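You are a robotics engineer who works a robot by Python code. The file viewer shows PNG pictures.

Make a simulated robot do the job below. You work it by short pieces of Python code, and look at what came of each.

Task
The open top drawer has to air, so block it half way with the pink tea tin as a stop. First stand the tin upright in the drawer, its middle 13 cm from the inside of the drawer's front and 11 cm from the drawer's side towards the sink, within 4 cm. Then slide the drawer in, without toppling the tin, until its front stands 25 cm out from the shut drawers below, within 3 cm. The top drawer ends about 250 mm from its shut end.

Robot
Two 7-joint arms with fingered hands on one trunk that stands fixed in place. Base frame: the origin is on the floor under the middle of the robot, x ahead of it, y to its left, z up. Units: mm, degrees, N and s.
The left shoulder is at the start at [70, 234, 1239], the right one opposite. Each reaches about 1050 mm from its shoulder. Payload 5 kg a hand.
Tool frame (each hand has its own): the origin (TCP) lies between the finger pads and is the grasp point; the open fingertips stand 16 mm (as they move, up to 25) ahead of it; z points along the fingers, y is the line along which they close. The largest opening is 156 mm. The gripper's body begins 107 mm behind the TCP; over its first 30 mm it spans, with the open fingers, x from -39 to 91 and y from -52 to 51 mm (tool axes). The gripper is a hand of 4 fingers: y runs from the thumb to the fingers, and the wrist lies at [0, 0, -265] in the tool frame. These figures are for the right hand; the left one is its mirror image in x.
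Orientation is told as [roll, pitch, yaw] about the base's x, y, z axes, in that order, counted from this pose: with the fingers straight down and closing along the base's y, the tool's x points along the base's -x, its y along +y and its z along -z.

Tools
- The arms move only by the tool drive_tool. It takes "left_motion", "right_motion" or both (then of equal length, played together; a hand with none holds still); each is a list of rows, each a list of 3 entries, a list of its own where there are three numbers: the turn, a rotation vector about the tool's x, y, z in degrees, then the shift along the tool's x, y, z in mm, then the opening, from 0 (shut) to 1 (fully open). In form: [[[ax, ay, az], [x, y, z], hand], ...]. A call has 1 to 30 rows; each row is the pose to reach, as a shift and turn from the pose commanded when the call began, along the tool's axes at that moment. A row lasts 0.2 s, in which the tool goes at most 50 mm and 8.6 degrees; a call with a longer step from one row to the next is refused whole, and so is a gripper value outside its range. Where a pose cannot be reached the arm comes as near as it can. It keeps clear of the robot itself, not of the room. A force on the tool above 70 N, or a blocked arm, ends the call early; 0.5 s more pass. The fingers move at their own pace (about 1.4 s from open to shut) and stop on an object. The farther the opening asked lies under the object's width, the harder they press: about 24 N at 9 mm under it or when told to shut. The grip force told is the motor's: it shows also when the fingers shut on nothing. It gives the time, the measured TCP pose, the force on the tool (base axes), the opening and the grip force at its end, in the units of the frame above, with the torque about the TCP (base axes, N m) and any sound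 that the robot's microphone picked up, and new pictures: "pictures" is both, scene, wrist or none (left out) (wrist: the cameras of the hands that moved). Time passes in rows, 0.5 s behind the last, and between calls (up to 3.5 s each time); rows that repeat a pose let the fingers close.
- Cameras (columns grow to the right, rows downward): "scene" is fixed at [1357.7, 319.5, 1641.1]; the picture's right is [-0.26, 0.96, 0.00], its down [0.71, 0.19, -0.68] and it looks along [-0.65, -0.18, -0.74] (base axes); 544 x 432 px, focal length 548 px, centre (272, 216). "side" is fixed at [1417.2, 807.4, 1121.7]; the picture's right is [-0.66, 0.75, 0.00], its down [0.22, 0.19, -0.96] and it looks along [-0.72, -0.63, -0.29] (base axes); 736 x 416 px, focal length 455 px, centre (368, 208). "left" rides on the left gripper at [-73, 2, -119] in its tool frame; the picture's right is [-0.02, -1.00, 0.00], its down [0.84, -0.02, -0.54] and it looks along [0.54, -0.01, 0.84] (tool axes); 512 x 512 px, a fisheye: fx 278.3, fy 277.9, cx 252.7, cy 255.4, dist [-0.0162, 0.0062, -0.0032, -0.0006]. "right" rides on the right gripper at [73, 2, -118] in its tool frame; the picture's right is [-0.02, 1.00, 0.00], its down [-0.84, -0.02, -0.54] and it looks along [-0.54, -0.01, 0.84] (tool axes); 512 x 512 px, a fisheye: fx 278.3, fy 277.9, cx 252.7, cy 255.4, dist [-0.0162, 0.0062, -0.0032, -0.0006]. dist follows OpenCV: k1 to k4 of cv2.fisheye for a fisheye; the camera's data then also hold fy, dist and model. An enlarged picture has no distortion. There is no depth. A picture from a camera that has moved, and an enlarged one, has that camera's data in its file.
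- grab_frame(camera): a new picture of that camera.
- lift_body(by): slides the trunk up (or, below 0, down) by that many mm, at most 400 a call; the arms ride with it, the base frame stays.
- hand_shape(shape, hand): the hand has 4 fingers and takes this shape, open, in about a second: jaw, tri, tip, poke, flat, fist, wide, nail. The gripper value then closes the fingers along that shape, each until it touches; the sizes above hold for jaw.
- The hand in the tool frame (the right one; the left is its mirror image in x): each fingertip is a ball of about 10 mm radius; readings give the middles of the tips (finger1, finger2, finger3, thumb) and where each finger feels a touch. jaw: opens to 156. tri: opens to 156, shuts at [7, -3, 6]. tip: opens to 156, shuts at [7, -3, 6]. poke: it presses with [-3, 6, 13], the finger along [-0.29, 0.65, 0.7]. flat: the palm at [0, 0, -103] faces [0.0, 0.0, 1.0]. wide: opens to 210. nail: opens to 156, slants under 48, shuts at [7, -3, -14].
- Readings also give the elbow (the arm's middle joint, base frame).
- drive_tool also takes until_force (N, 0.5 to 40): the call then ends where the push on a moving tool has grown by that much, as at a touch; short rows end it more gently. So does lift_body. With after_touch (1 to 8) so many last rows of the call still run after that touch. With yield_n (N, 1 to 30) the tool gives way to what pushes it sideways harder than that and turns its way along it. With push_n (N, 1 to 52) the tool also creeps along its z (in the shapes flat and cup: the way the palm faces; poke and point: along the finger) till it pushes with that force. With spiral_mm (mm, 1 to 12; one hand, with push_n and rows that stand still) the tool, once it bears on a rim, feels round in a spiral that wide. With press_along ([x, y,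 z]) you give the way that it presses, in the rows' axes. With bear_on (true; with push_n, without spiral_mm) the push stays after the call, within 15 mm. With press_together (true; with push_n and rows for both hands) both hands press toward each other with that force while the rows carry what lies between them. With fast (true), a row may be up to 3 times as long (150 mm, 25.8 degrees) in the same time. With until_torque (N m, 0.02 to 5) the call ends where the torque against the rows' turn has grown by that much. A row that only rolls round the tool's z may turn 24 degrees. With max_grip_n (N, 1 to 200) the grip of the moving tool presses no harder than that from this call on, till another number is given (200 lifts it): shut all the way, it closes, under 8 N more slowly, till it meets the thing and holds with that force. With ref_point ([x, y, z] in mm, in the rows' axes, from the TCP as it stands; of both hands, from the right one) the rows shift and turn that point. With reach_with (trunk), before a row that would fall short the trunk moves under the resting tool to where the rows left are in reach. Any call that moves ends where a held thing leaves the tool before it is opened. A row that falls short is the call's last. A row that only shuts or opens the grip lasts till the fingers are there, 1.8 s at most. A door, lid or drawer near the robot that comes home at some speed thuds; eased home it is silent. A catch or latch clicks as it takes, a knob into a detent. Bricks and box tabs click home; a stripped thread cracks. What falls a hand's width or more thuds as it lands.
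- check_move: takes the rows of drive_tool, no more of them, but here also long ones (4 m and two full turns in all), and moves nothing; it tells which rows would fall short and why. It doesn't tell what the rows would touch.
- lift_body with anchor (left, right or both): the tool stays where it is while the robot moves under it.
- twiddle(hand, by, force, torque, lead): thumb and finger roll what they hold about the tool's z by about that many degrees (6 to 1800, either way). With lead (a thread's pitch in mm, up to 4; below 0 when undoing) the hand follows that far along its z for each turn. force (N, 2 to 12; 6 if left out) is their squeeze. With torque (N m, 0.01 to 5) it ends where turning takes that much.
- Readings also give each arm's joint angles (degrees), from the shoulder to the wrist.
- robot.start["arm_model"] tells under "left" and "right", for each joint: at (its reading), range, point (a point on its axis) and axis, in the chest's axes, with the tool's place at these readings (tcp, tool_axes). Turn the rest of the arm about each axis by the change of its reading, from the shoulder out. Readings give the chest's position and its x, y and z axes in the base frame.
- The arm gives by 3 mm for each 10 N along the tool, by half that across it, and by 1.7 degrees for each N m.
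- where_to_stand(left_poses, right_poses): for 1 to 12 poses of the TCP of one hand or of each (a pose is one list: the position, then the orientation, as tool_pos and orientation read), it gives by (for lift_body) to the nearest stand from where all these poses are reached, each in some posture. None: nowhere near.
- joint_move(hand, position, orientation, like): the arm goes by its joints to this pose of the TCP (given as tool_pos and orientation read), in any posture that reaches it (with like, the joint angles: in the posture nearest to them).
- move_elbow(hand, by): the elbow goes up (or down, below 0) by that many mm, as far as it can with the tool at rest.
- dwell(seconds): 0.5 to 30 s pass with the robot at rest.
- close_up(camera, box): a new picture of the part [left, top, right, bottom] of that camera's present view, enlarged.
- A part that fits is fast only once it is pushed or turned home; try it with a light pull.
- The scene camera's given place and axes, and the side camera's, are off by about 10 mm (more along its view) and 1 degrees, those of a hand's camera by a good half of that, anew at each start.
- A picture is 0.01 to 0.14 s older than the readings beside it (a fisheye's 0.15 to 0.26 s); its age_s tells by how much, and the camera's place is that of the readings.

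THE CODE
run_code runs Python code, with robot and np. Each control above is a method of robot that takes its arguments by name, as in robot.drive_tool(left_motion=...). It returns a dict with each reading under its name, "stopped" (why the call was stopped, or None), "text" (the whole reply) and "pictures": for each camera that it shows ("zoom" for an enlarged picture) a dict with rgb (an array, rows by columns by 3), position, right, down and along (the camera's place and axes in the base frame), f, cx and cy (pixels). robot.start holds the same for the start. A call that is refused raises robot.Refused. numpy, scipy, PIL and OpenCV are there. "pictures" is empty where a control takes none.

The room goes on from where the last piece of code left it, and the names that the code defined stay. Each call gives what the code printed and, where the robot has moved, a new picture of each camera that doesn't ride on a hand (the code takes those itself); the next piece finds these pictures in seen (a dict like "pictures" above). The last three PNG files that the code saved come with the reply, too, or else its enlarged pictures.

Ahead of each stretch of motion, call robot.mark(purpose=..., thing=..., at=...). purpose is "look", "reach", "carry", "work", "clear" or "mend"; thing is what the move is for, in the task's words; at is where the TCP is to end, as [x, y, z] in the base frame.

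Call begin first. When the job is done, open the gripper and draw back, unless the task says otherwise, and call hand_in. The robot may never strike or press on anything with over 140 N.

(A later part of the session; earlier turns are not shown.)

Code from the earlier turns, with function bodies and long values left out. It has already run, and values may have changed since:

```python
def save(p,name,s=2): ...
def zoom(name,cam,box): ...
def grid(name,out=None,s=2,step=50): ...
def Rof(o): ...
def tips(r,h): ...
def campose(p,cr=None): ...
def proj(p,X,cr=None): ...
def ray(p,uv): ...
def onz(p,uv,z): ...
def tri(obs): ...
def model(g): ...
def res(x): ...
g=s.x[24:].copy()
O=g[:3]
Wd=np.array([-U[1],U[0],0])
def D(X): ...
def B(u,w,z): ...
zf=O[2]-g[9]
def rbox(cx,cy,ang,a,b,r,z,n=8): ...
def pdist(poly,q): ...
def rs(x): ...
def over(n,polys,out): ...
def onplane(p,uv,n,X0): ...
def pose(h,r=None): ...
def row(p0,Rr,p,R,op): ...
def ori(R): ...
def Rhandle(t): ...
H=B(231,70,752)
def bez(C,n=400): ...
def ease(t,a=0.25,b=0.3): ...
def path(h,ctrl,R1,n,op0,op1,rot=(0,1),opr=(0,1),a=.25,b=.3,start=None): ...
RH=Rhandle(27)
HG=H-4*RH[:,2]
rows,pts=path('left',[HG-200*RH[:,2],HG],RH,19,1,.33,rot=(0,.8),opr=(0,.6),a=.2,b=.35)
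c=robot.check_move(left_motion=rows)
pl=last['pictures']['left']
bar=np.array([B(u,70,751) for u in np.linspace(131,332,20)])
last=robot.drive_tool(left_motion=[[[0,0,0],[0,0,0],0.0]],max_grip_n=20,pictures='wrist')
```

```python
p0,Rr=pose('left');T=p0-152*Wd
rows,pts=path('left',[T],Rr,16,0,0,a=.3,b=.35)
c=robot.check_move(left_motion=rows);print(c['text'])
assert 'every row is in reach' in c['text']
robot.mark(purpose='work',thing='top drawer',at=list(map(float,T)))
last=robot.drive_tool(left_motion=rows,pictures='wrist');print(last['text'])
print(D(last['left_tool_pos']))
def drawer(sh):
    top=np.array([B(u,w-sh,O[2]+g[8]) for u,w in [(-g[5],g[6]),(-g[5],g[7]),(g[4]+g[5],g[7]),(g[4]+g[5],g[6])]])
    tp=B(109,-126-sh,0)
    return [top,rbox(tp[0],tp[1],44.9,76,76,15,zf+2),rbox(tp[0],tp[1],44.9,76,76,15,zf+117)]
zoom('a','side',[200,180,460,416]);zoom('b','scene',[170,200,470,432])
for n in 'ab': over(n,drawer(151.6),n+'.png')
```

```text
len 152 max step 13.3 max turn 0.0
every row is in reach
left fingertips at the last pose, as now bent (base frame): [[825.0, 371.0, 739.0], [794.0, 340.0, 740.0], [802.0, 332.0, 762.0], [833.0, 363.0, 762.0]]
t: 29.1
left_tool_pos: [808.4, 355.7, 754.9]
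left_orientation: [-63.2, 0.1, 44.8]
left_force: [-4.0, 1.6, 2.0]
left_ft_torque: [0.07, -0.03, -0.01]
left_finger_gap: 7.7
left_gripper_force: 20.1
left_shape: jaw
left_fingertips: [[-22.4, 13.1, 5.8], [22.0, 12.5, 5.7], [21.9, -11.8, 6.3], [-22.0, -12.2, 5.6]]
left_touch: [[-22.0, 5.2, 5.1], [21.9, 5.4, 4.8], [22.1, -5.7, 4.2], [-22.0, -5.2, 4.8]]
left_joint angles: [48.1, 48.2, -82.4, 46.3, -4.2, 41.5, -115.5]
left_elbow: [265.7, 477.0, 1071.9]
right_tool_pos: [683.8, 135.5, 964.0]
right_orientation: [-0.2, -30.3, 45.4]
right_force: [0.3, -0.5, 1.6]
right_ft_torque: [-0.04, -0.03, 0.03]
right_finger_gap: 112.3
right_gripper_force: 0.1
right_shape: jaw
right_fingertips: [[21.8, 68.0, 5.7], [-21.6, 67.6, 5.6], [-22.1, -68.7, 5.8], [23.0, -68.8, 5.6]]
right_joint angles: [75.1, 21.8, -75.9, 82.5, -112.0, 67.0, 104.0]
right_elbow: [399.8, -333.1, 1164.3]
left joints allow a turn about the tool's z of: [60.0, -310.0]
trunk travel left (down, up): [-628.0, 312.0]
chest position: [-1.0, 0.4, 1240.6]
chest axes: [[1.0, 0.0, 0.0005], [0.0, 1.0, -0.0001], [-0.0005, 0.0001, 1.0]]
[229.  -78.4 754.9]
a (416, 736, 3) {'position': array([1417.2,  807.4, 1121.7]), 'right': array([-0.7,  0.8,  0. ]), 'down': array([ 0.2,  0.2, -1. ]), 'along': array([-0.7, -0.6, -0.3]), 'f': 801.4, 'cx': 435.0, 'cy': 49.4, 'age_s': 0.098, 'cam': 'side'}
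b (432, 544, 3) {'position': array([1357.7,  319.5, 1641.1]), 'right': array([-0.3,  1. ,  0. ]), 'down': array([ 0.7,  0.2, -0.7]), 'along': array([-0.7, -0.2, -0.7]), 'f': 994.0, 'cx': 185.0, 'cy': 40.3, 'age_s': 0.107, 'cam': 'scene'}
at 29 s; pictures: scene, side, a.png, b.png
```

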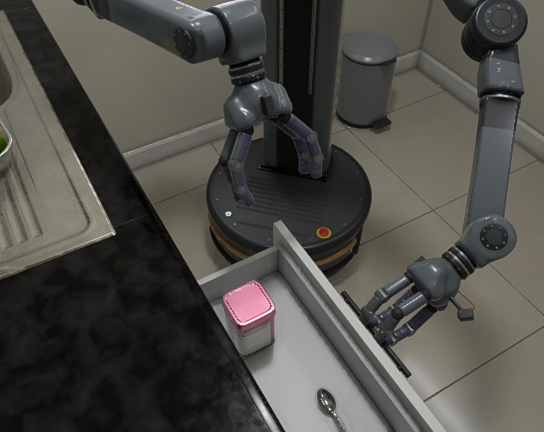

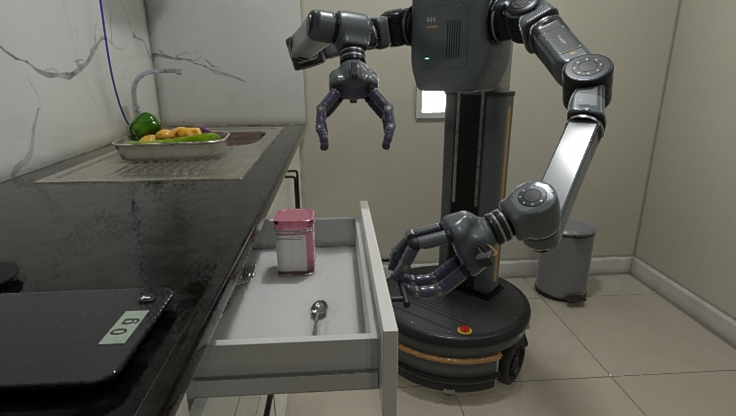

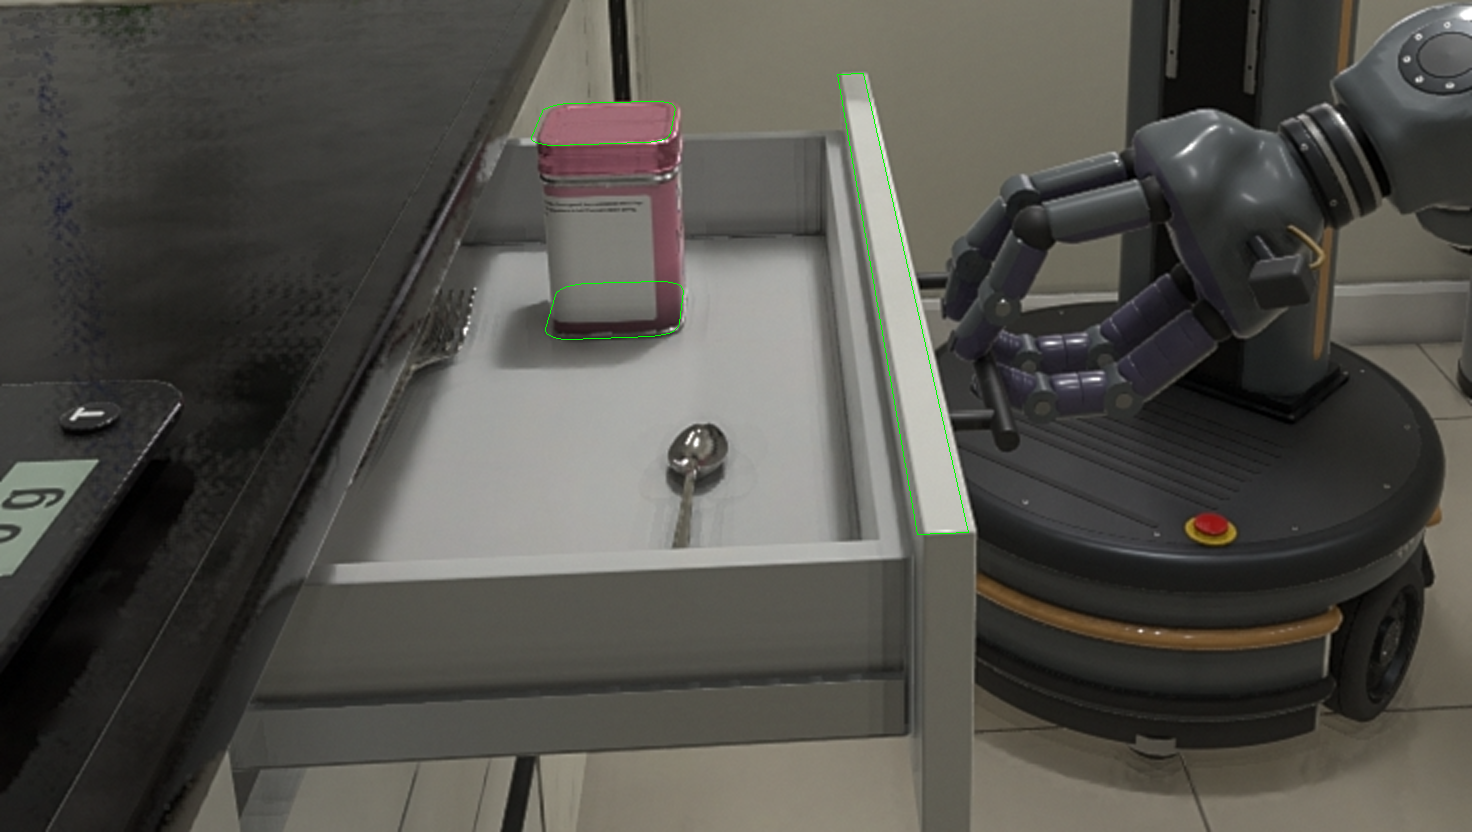

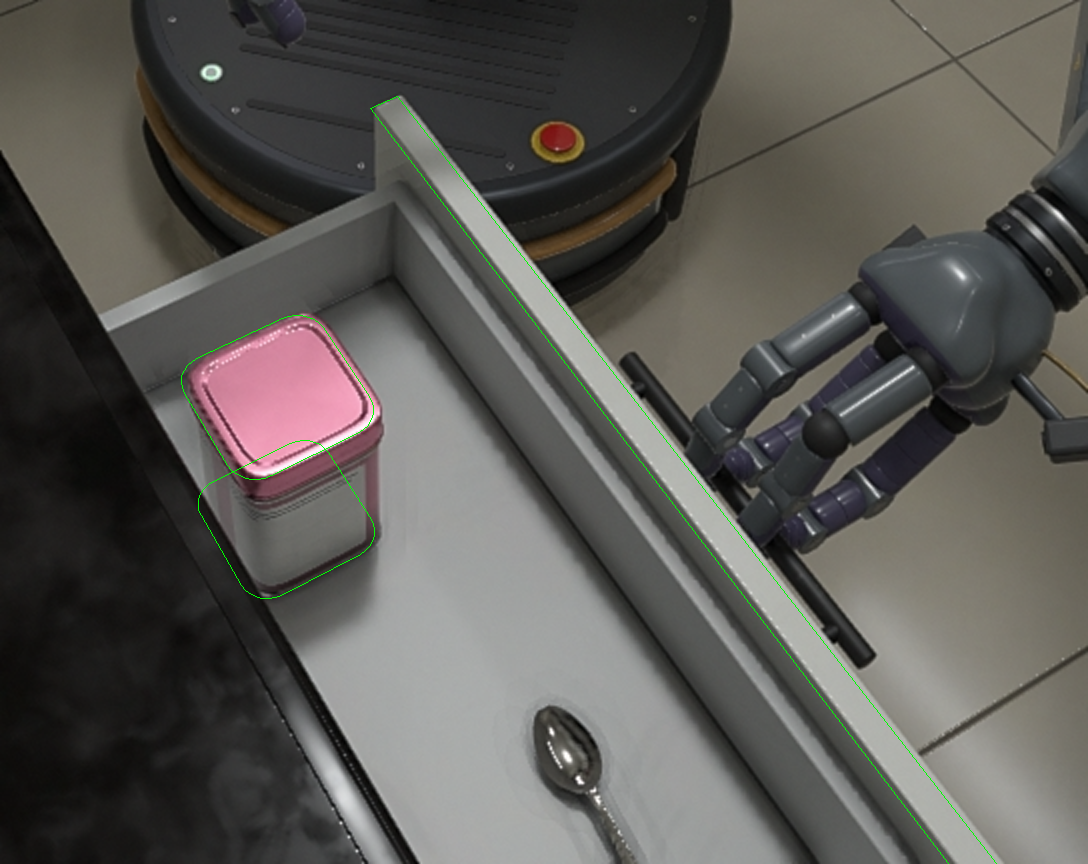

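```python
p0,Rr=pose('left');E=p0-150*Rr[:,2]+[0,0,20]
r2,pts=path('left',[p0-90*Rr[:,2],E],Rr,8,.33,.7,opr=(.3,1))
rows=[[[0,0,0],[0,0,0],.33]]+r2
c=robot.check_move(left_motion=rows);print(c['text'])
assert 'every row is in reach' in c['text']
robot.mark(purpose='clear',thing='top drawer handle',at=list(map(float,E)))
last=robot.drive_tool(left_motion=rows);print(last['text'])
zoom('a','side',[240,190,400,280]);zoom('b','scene',[205,210,335,365]);zoom('c','side',[180,300,420,416])
for n in 'abc': over(n,drawer(150),n+'.png')
```

```text
len 160 max step 26.3 max turn 0.0
every row is in reach
left fingertips at the last pose, as now bent (base frame): [[731.0, 466.0, 827.0], [700.0, 435.0, 827.0], [708.0, 427.0, 850.0], [739.0, 458.0, 850.0]]
t: 32.8
left_tool_pos: [715.9, 451.9, 839.6]
left_orientation: [-63.1, -0.1, 45.0]
left_force: [-0.4, 0.3, -1.4]
left_ft_torque: [-0.01, -0.06, 0.01]
left_finger_gap: 105.2
left_gripper_force: 0.1
left_shape: jaw
left_fingertips: [[-21.3, 63.8, 6.5], [21.9, 63.3, 5.6], [22.3, -63.8, 6.6], [-22.1, -64.3, 6.0]]
left_joint angles: [42.4, 72.7, -76.5, 69.5, -4.7, 42.8, -113.3]
left_elbow: [168.4, 560.8, 1145.9]
right_tool_pos: [685.7, 136.3, 962.1]
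right_orientation: [-0.1, -30.2, 45.3]
right_force: [-0.3, 0.9, -0.6]
right_ft_torque: [-0.02, 0.0, 0.06]
right_finger_gap: 112.3
right_gripper_force: 0.0
right_shape: jaw
right_fingertips: [[21.8, 68.0, 5.7], [-21.6, 67.6, 5.6], [-22.1, -68.7, 5.8], [23.0, -68.8, 5.6]]
right_joint angles: [75.1, 21.8, -75.9, 82.5, -112.0, 67.0, 103.9]
right_elbow: [398.0, -334.2, 1158.5]
left joints allow a turn about the tool's z of: [60.0, -300.0]
trunk travel left (down, up): [-627.0, 313.0]
chest position: [1.1, 0.3, 1241.8]
chest axes: [[1.0, 0.0, -0.0001], [0.0, 1.0, -0.0002], [0.0001, 0.0002, 1.0]]
a (416, 736, 3) {'position': array([1417.2,  807.4, 1121.7]), 'right': array([-0.7,  0.8,  0. ]), 'down': array([ 0.2,  0.2, -1. ]), 'along': array([-0.7, -0.6, -0.3]), 'f': 2091.3, 'cx': 588.8, 'cy': 83.8, 'age_s': 0.101, 'cam': 'side'}
b (432, 544, 3) {'position': array([1357.7,  319.5, 1641.1]), 'right': array([-0.3,  1. ,  0. ]), 'down': array([ 0.7,  0.2, -0.7]), 'along': array([-0.7, -0.2, -0.7]), 'f': 1527.8, 'cx': 277.6, 'cy': 16.7, 'age_s': 0.11, 'cam': 'scene'}
c (416, 736, 3) {'position': array([1417.2,  807.4, 1121.7]), 'right': array([-0.7,  0.8,  0. ]), 'down': array([ 0.2,  0.2, -1. ]), 'along': array([-0.7, -0.6, -0.3]), 'f': 1394.2, 'cx': 576.5, 'cy': -221.9, 'age_s': 0.101, 'cam': 'side'}
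at 33 s; pictures: scene, side, a.png, b.png, c.png
```

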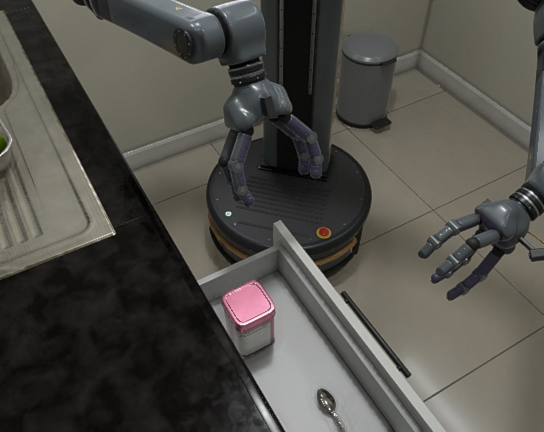

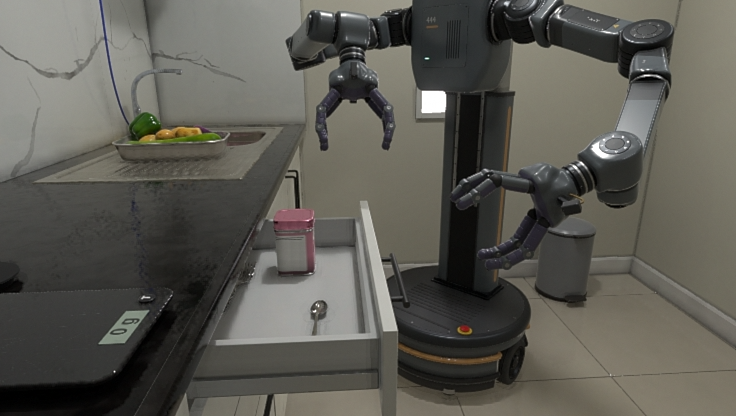

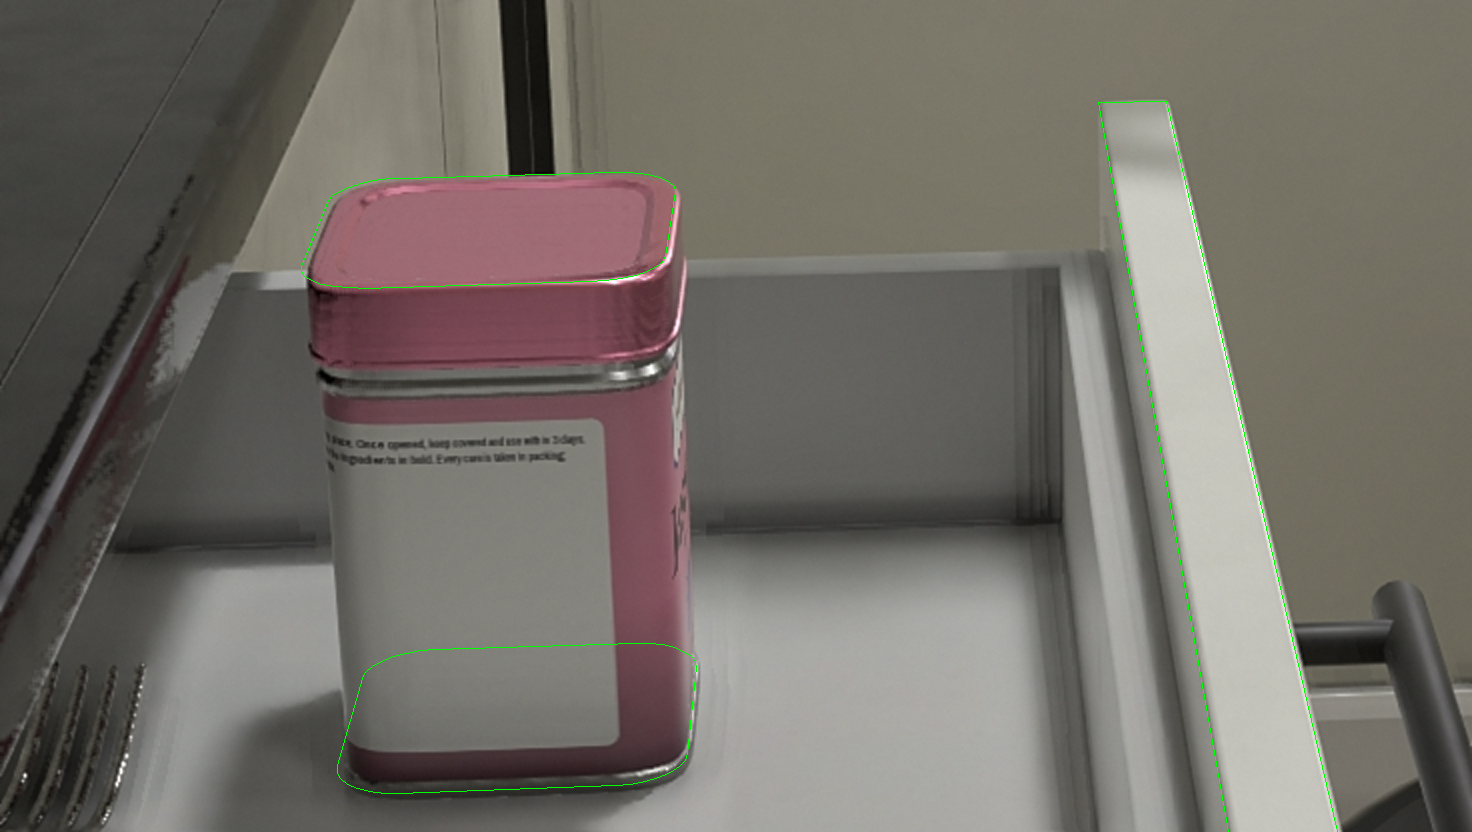

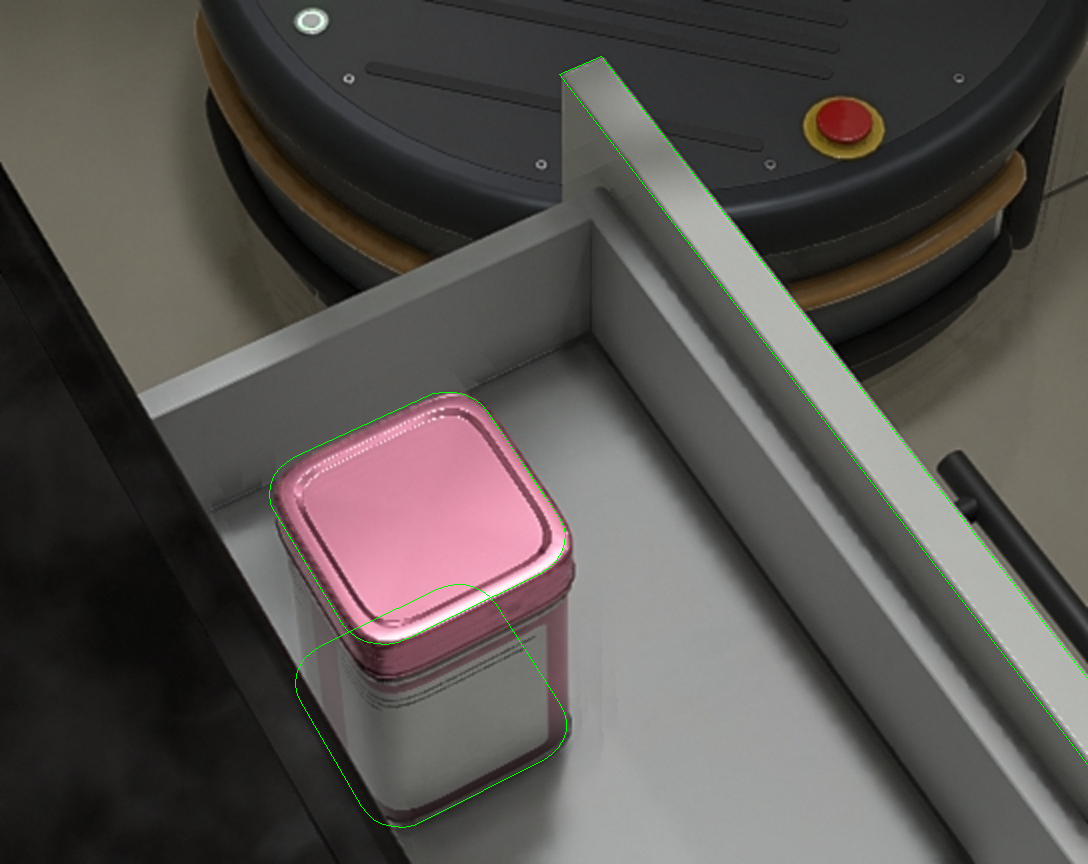

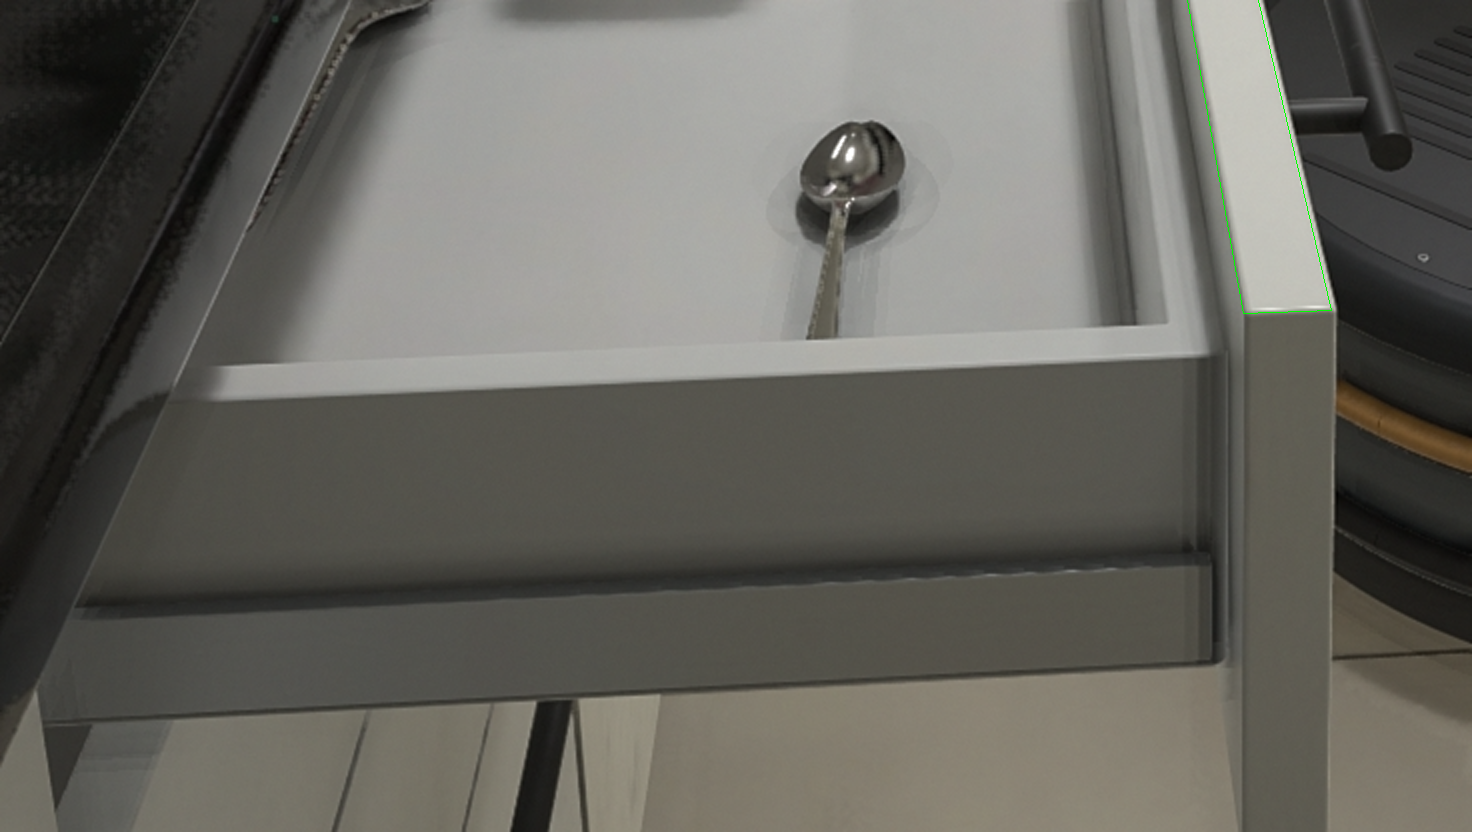

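Request:
hand_in()

```text
Handed in.
```

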